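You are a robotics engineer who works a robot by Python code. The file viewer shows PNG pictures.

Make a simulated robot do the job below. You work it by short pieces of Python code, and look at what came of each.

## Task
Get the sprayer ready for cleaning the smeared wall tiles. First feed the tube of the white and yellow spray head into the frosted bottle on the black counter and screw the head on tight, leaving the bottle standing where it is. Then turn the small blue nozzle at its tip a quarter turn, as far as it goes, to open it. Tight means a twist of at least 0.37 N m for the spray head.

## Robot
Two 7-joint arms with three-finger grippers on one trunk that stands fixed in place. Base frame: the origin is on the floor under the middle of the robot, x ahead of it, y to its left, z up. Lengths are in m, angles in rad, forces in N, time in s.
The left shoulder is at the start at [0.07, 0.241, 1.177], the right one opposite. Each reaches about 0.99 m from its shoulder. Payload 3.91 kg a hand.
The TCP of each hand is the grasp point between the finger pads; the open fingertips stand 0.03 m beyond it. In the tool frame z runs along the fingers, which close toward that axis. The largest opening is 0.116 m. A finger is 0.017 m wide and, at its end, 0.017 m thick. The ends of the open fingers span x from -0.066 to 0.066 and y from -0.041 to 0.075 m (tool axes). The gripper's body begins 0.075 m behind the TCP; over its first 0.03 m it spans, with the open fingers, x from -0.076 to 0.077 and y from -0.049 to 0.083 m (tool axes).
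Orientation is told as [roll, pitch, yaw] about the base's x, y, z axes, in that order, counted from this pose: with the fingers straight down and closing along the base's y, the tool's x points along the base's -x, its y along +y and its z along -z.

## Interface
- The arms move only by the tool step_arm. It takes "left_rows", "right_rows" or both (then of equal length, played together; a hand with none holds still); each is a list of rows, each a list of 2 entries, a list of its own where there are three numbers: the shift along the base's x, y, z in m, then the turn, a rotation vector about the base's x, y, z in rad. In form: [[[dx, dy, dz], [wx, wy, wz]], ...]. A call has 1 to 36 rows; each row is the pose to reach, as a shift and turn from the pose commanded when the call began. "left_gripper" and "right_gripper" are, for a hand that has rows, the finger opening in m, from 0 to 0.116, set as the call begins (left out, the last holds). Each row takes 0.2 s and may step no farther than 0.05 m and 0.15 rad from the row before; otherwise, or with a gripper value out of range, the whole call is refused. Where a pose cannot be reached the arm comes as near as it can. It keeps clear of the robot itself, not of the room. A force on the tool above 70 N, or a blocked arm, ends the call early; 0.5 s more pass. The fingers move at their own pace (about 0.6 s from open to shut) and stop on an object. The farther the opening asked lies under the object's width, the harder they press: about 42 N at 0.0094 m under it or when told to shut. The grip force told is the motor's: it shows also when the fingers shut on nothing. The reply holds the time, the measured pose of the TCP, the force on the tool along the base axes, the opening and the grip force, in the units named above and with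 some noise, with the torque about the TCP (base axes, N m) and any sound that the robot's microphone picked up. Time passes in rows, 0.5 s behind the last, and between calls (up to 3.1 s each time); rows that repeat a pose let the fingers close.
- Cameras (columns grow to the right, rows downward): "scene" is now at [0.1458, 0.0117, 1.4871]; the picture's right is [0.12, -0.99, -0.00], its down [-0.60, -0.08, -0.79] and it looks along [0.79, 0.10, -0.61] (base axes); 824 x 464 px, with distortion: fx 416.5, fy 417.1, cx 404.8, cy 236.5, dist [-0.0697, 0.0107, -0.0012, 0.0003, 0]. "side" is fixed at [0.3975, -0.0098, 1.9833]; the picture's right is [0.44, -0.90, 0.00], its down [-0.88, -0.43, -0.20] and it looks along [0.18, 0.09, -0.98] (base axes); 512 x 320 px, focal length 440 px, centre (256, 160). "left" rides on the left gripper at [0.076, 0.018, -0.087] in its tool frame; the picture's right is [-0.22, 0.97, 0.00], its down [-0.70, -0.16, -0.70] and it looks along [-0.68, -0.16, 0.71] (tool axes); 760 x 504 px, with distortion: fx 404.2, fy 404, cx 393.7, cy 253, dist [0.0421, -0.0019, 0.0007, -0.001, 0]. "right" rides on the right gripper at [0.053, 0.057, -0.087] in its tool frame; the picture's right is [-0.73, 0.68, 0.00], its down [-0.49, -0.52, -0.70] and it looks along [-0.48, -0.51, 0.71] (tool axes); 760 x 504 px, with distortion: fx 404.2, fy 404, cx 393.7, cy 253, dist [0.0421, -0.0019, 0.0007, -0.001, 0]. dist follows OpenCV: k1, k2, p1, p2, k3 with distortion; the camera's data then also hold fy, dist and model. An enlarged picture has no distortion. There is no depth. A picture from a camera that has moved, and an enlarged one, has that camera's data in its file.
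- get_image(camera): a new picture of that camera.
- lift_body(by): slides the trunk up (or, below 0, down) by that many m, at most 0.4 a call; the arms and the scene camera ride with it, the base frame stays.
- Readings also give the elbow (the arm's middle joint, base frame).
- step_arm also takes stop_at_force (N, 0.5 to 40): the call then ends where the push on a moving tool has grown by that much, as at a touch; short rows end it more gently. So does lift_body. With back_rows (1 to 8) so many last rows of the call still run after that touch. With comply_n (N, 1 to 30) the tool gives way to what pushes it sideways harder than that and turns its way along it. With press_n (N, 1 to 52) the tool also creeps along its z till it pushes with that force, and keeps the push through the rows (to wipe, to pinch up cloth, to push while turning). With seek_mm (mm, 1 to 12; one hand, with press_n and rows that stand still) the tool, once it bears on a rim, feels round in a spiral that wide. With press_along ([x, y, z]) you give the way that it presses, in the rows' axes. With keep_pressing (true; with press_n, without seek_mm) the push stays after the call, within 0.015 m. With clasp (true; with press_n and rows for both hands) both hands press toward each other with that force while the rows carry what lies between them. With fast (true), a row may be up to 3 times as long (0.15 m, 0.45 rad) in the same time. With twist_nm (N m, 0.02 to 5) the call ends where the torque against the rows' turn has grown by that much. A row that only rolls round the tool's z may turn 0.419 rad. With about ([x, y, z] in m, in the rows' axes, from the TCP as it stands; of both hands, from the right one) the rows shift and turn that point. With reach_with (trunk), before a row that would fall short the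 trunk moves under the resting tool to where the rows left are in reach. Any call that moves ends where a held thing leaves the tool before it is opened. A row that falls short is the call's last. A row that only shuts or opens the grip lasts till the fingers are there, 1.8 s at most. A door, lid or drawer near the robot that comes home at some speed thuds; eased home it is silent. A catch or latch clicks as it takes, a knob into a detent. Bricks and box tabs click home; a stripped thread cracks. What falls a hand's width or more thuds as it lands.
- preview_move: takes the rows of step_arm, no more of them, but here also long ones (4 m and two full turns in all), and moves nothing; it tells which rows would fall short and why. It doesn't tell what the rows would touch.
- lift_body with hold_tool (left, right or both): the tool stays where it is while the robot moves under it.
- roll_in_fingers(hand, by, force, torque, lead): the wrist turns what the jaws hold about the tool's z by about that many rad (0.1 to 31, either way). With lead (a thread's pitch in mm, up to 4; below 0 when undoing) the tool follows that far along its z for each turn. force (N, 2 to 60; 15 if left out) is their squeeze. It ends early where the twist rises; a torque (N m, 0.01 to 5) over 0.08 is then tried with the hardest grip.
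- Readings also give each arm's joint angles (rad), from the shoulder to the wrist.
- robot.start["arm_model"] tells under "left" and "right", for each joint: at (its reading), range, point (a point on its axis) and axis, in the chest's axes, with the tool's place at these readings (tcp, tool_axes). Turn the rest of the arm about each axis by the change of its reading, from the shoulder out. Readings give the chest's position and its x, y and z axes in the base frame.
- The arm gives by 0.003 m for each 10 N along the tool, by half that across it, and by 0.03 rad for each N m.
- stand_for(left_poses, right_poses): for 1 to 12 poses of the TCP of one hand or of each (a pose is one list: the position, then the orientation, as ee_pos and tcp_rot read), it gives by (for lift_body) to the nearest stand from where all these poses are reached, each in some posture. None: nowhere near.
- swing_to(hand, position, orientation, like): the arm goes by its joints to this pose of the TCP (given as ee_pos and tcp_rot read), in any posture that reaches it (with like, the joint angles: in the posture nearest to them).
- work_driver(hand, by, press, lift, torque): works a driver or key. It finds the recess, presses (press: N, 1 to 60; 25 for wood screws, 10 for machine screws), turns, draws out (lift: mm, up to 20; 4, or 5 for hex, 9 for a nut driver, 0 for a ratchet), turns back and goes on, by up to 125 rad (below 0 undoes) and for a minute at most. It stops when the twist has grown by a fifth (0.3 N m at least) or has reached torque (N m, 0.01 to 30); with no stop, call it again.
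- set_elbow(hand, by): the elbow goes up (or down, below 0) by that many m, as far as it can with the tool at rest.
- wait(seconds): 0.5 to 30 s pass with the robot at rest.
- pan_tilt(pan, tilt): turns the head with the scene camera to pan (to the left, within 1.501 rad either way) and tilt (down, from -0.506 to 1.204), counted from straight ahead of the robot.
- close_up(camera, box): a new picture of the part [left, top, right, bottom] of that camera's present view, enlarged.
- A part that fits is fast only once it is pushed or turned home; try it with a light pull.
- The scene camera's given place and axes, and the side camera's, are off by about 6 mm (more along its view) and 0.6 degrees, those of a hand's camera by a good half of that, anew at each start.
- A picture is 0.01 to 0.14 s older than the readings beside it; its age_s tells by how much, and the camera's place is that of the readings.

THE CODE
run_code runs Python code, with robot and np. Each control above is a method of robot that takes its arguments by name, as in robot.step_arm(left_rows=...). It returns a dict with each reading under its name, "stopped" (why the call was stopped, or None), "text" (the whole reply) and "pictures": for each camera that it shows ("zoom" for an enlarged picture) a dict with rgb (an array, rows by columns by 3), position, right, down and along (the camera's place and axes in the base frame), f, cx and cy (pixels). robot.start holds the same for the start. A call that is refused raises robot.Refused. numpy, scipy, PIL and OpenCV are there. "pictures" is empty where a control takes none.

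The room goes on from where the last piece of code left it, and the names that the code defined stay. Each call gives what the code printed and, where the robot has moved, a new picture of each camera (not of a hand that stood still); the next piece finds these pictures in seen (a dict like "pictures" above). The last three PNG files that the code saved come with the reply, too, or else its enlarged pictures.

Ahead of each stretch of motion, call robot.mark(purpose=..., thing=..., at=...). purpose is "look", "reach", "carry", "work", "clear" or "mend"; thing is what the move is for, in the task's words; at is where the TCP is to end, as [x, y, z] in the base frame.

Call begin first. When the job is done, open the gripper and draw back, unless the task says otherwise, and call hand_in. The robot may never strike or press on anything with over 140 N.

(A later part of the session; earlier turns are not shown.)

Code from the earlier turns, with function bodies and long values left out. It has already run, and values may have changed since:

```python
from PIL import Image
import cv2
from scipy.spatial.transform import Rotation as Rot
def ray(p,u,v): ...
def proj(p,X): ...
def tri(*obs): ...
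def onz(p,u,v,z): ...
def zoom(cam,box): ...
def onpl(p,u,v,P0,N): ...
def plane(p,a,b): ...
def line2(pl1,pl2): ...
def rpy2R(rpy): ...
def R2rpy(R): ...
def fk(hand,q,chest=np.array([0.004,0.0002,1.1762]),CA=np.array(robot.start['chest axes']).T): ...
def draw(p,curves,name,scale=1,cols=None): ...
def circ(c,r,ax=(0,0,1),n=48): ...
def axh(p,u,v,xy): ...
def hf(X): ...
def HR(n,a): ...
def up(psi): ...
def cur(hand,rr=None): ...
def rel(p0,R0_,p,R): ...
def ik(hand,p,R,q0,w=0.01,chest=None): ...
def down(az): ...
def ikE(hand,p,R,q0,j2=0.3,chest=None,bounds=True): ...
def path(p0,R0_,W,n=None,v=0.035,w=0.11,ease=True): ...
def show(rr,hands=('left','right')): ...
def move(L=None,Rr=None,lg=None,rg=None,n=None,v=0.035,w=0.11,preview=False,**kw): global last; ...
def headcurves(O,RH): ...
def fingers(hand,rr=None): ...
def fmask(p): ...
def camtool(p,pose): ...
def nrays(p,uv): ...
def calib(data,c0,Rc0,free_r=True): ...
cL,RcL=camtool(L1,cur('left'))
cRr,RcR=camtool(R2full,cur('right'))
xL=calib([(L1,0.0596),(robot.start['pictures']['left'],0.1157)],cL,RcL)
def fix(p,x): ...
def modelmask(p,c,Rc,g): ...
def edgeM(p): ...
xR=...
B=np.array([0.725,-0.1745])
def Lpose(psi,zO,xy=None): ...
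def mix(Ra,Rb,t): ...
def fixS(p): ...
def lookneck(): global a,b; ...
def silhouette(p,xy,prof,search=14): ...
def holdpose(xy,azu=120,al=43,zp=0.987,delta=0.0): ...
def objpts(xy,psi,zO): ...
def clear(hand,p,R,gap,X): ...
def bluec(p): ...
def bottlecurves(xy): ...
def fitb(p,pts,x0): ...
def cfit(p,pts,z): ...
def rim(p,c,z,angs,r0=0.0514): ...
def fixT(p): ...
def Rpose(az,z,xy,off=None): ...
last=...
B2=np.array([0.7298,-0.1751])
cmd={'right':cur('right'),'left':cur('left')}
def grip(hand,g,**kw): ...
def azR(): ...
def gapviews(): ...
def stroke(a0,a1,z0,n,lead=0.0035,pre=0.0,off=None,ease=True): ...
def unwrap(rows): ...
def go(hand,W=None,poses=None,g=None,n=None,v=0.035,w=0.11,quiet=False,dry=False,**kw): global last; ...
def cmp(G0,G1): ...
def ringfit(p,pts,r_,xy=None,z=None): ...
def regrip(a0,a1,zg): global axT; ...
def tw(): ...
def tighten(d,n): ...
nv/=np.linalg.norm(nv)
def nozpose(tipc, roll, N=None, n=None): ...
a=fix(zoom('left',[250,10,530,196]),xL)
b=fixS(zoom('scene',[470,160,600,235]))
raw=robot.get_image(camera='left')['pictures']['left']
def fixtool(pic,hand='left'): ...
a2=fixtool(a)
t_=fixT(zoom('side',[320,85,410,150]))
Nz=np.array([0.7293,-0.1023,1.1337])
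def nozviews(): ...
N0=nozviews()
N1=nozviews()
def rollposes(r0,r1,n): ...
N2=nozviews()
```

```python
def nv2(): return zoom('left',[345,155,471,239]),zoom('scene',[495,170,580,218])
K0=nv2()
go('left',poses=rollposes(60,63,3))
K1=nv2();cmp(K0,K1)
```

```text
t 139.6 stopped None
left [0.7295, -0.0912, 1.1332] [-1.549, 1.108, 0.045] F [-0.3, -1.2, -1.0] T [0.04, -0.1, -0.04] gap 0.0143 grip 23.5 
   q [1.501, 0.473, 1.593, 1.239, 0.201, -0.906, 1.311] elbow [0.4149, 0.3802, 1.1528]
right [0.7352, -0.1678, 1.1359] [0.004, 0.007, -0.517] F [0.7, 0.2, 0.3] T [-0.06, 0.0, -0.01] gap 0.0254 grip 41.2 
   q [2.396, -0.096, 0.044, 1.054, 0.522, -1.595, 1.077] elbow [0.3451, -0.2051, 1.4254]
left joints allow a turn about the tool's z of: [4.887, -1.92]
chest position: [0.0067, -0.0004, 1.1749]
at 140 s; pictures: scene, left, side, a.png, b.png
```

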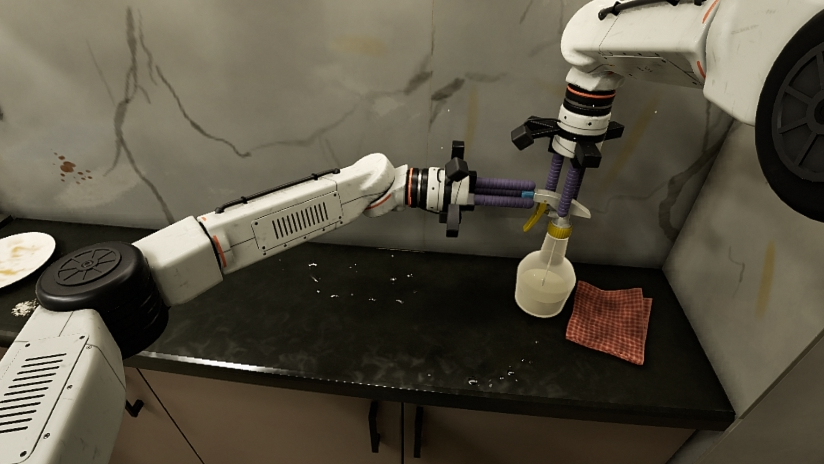

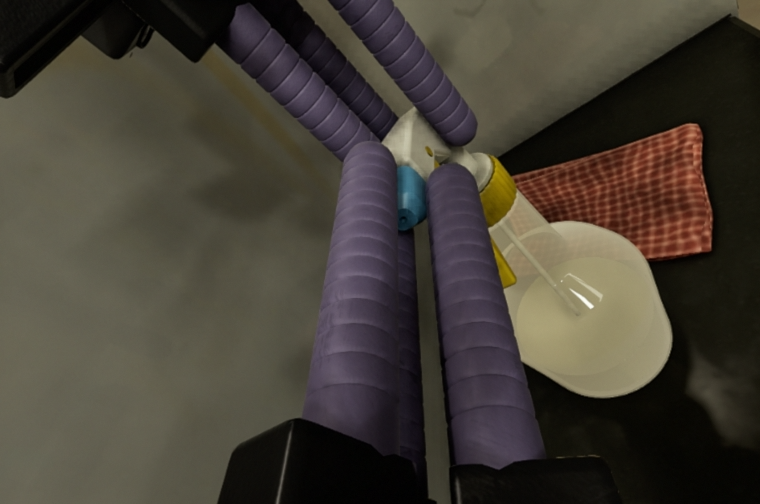

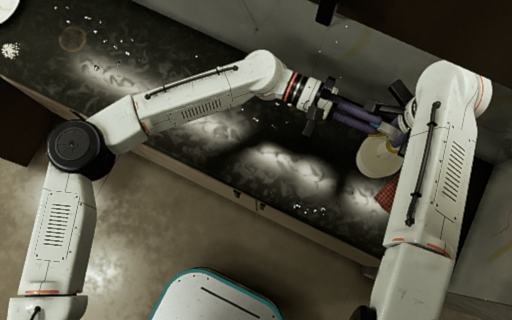

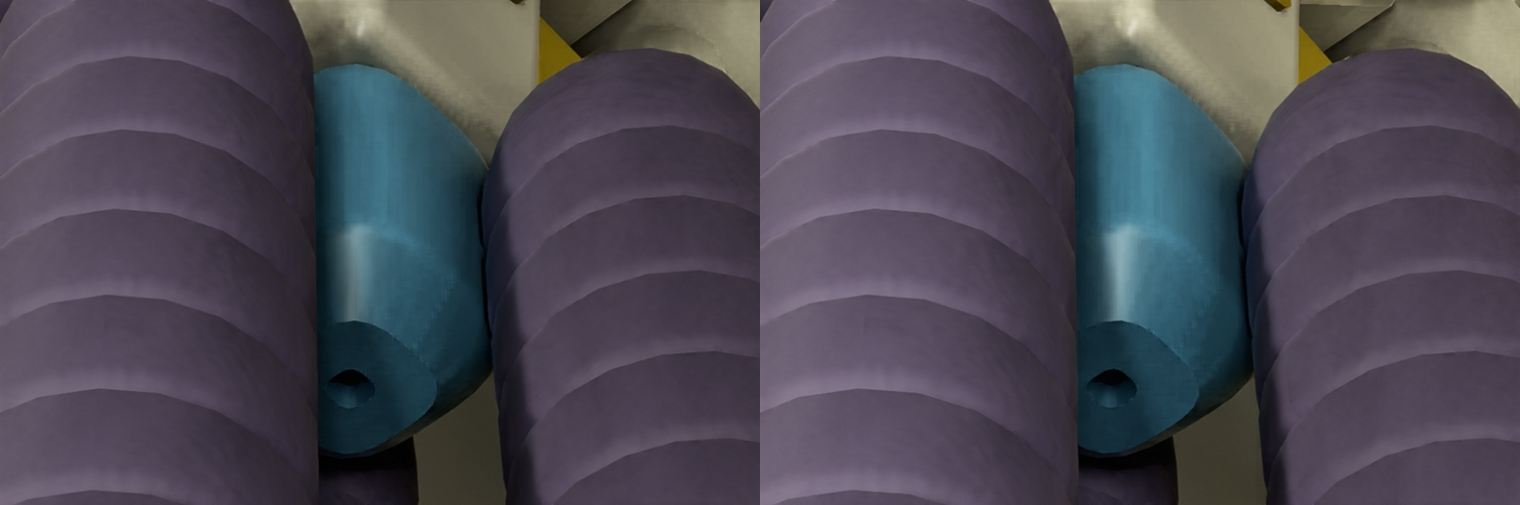

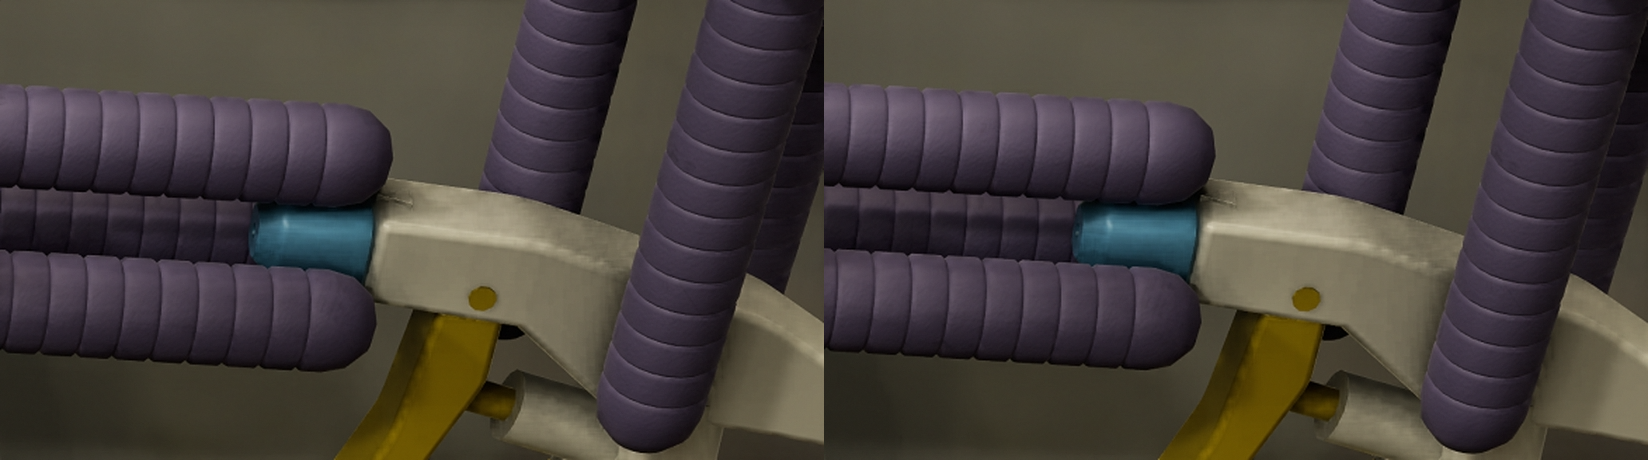

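```python
def rectify(pic,hole,N):
    c=onpl(pic,*hole,N,nv);e1=np.cross([0,0,1.],nv);e2=np.array([0,0,1.]);g=np.linspace(-0.009,0.009,500)
    U,V=np.meshgrid(g,-g);X=c+U.ravel()[:,None]*e1+V.ravel()[:,None]*e2;uv=proj(pic,X).reshape(500,500,2).astype(np.float32)
    im=cv2.remap(pic['rgb'],uv[...,0],uv[...,1],cv2.INTER_CUBIC);im=np.clip(im*1.6,0,255).astype(np.uint8)
    for k in (128,372): cv2.line(im,(k,0),(k,499),(255,0,0),1);cv2.line(im,(0,k),(499,k),(255,0,0),1)
    return im
k1=fixtool(K1[0])
sv=last;last=dict(last);last['left_ee_pos']=[0.7298,-0.0917,1.1334];last['left_tcp_rot']=[-1.548,1.057,0.044];k0=fixtool(K0[0]);last=sv
Image.fromarray(np.hstack([rectify(a2,(426,424),Nz),rectify(k0,(351,388),Nz),rectify(k1,(352,388),Nz)])).save('a.png')
```

```text
at 140 s; pictures: a.png
```

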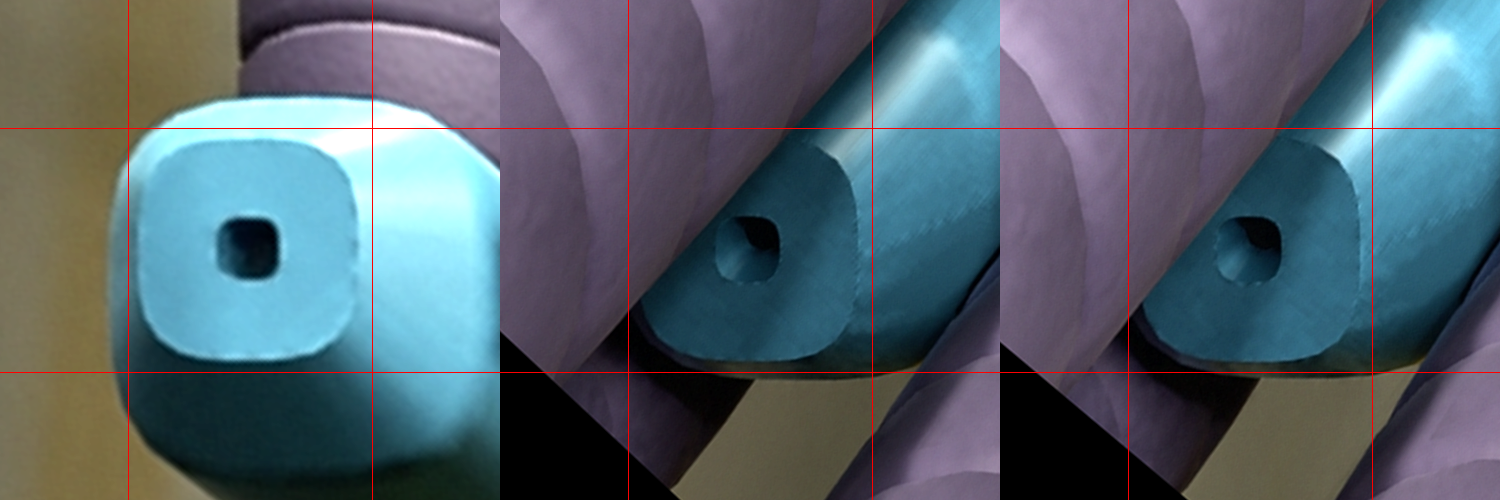

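```python
p,R=cmd['left'];pe=np.array([0.69,0.02,1.14])
robot.mark(purpose='clear',thing='small blue nozzle',at=pe.tolist())
grip('left',0.042,quiet=True)
go('left',[(p+nv*0.04,R),(pe,R)])
N3=nozviews();cmp(N0,N3)
```

```text
t 142.8 stopped None
left [0.6888, 0.0191, 1.1405] [-1.552, 1.11, 0.045] F [0.2, -0.3, 0.6] T [0.0, 0.02, -0.03] gap 0.0428 grip 0.0 
   q [1.487, 0.759, 1.621, 1.47, 0.197, -0.974, 1.354] elbow [0.3581, 0.47, 1.1537]
right [0.735, -0.1671, 1.1364] [0.002, 0.007, -0.517] F [0.0, 0.7, -1.0] T [-0.07, -0.07, -0.01] gap 0.0254 grip 41.5 
   q [2.395, -0.096, 0.044, 1.054, 0.522, -1.593, 1.075] elbow [0.3439, -0.203, 1.4225]
left joints allow a turn about the tool's z of: [4.887, -1.92]
chest position: [0.0064, 0.0002, 1.1752]
at 143 s; pictures: scene, left, side, a.png, b.png
```

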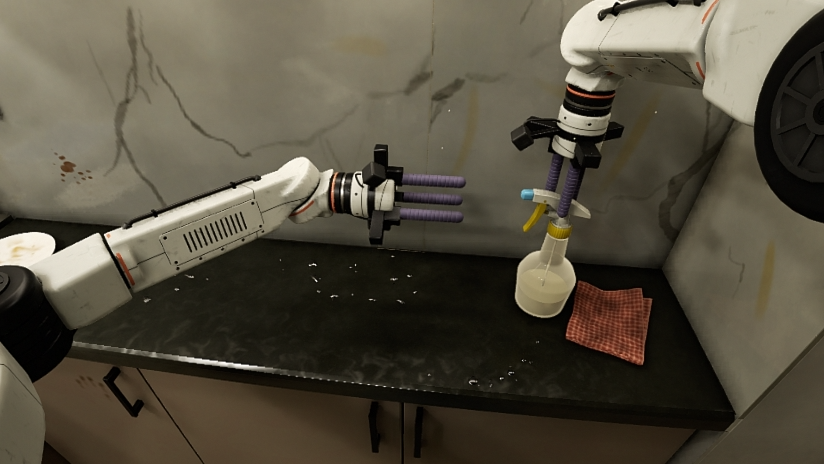

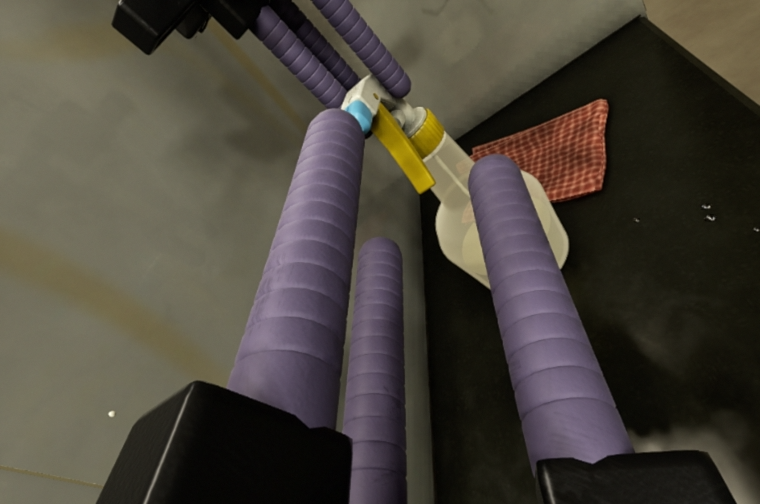

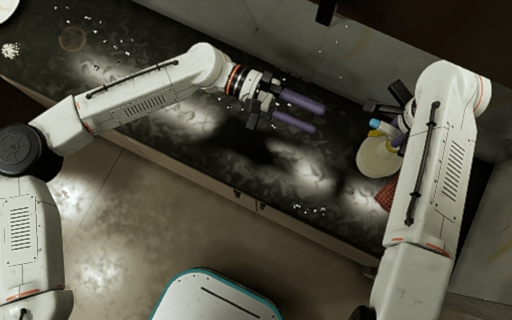

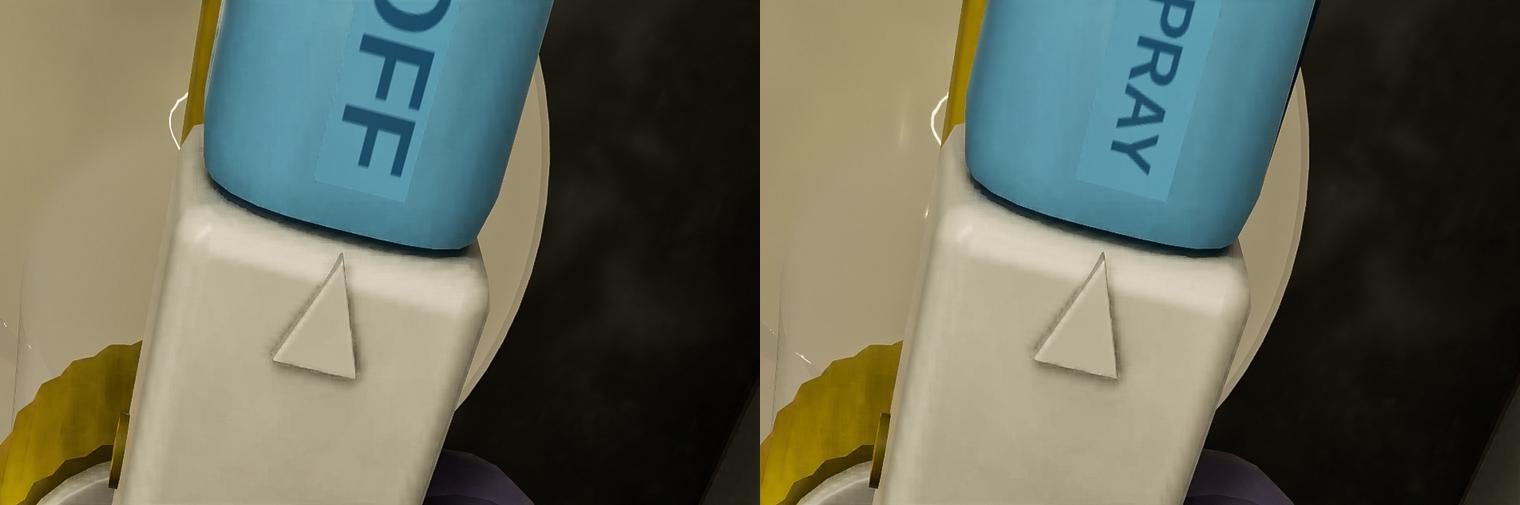

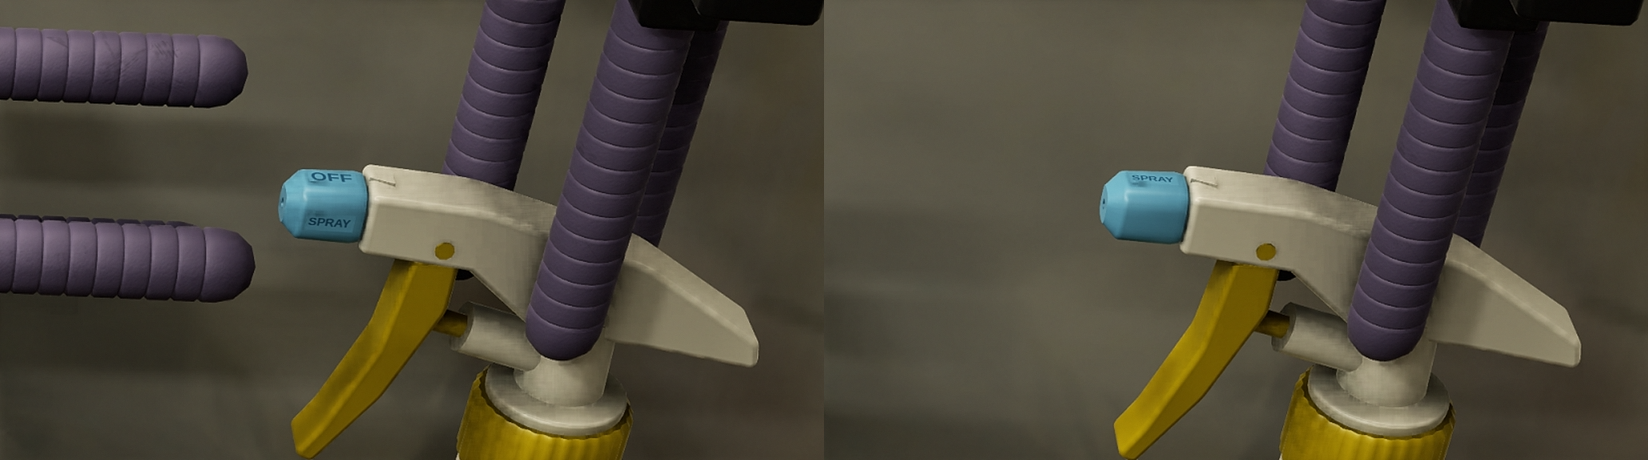

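```python
p,R=cmd['right'];pe=np.array([0.63,-0.22,1.255])
robot.mark(purpose='clear',thing='spray head',at=pe.tolist())
grip('right',0.1,quiet=True);print(last['right_finger_gap'])
go('right',[(p+[-0.003,0,0.06],R),(pe,R)])
a=fixS(zoom('scene',[450,175,650,330]));draw(a,bottlecurves(B2),'a.png',2)
b=zoom('scene',[505,178,615,250]);Image.fromarray(b['rgb']).save('b.png')
c=fixT(zoom('side',[340,110,430,195]));draw(c,bottlecurves(B),'c.png',2)
```

```text
0.0998
t 146.6 stopped None
left [0.688, 0.0196, 1.1399] [-1.553, 1.11, 0.045] F [0.4, 0.2, 0.2] T [0.02, 0.01, 0.01] gap 0.0428 grip 0.0 
   q [1.485, 0.756, 1.621, 1.463, 0.201, -0.979, 1.356] elbow [0.3603, 0.4718, 1.1502]
right [0.6301, -0.2208, 1.2544] [0.007, 0.008, -0.517] F [-0.7, -0.2, 0.0] T [-0.04, 0.0, 0.0] gap 0.0998 grip 0.0 
   q [2.772, -0.007, 0.033, 1.354, 0.524, -1.7, 1.066] elbow [0.2335, -0.2367, 1.509]
right joints allow a turn about the tool's z of: [1.745, -5.585]
chest position: [0.0045, 0.0003, 1.1754]
at 148 s; pictures: scene, right, side, a.png, b.png, c.png
```

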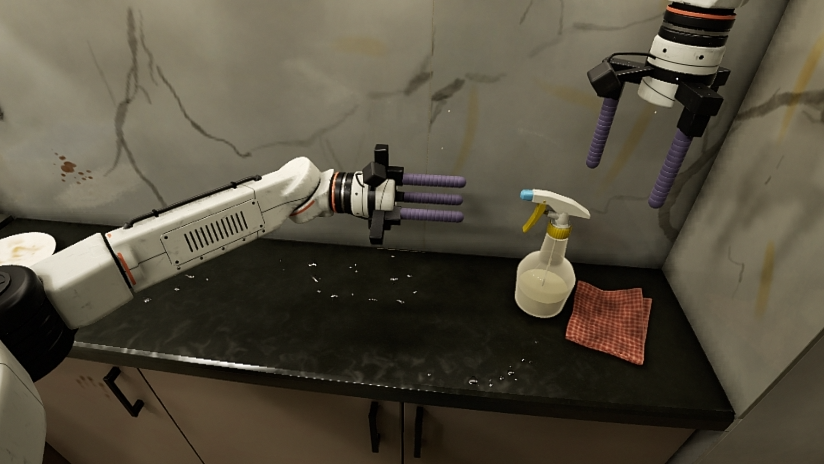

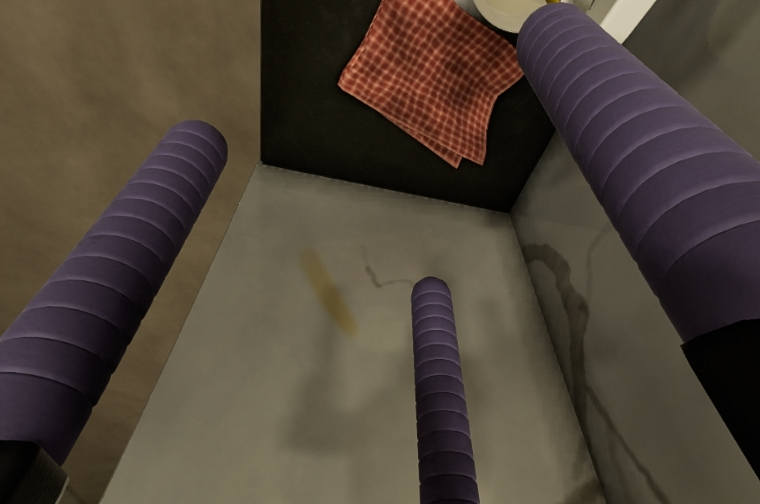

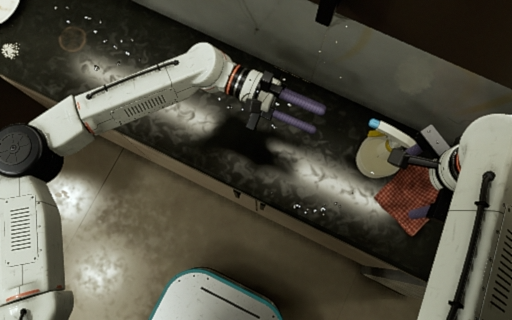

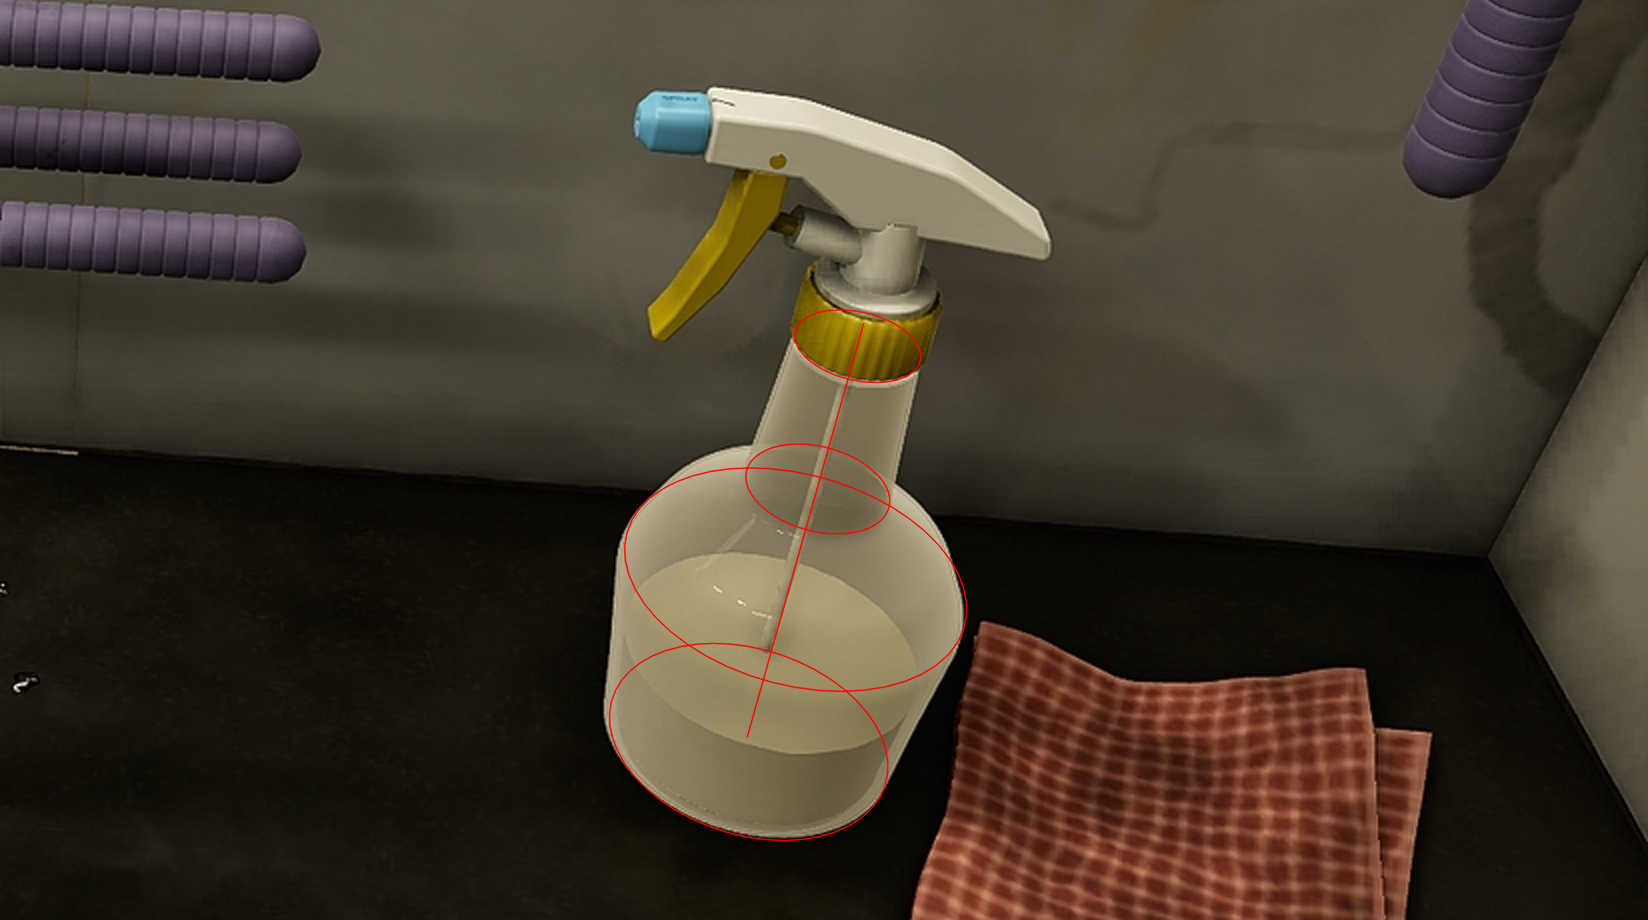

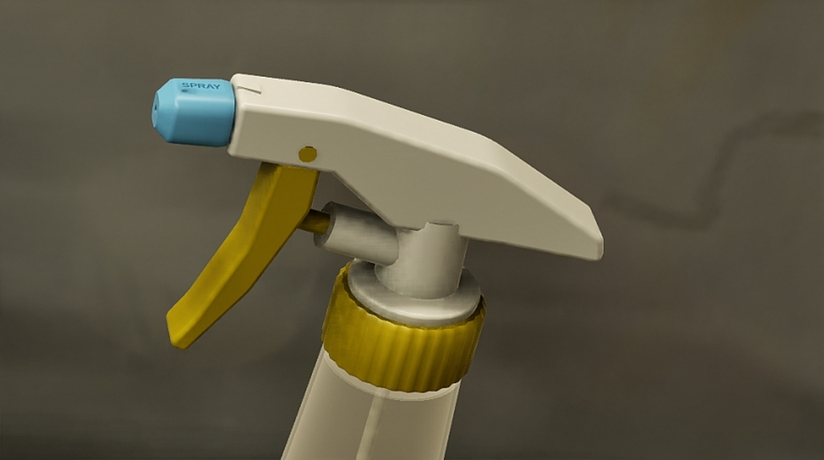

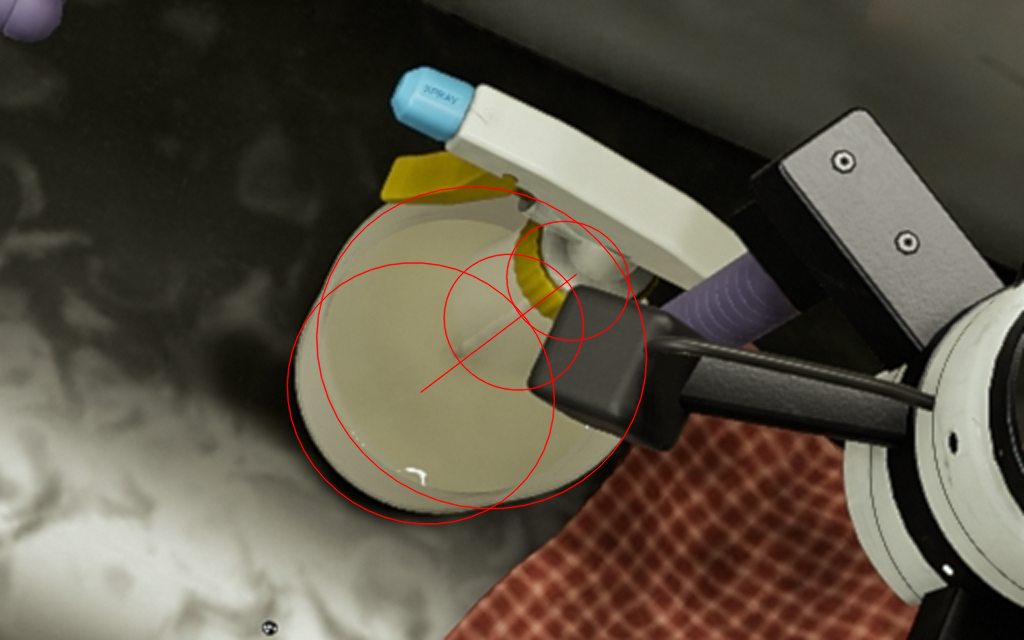

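Request:
hand_in()

```text
Handed in.
```

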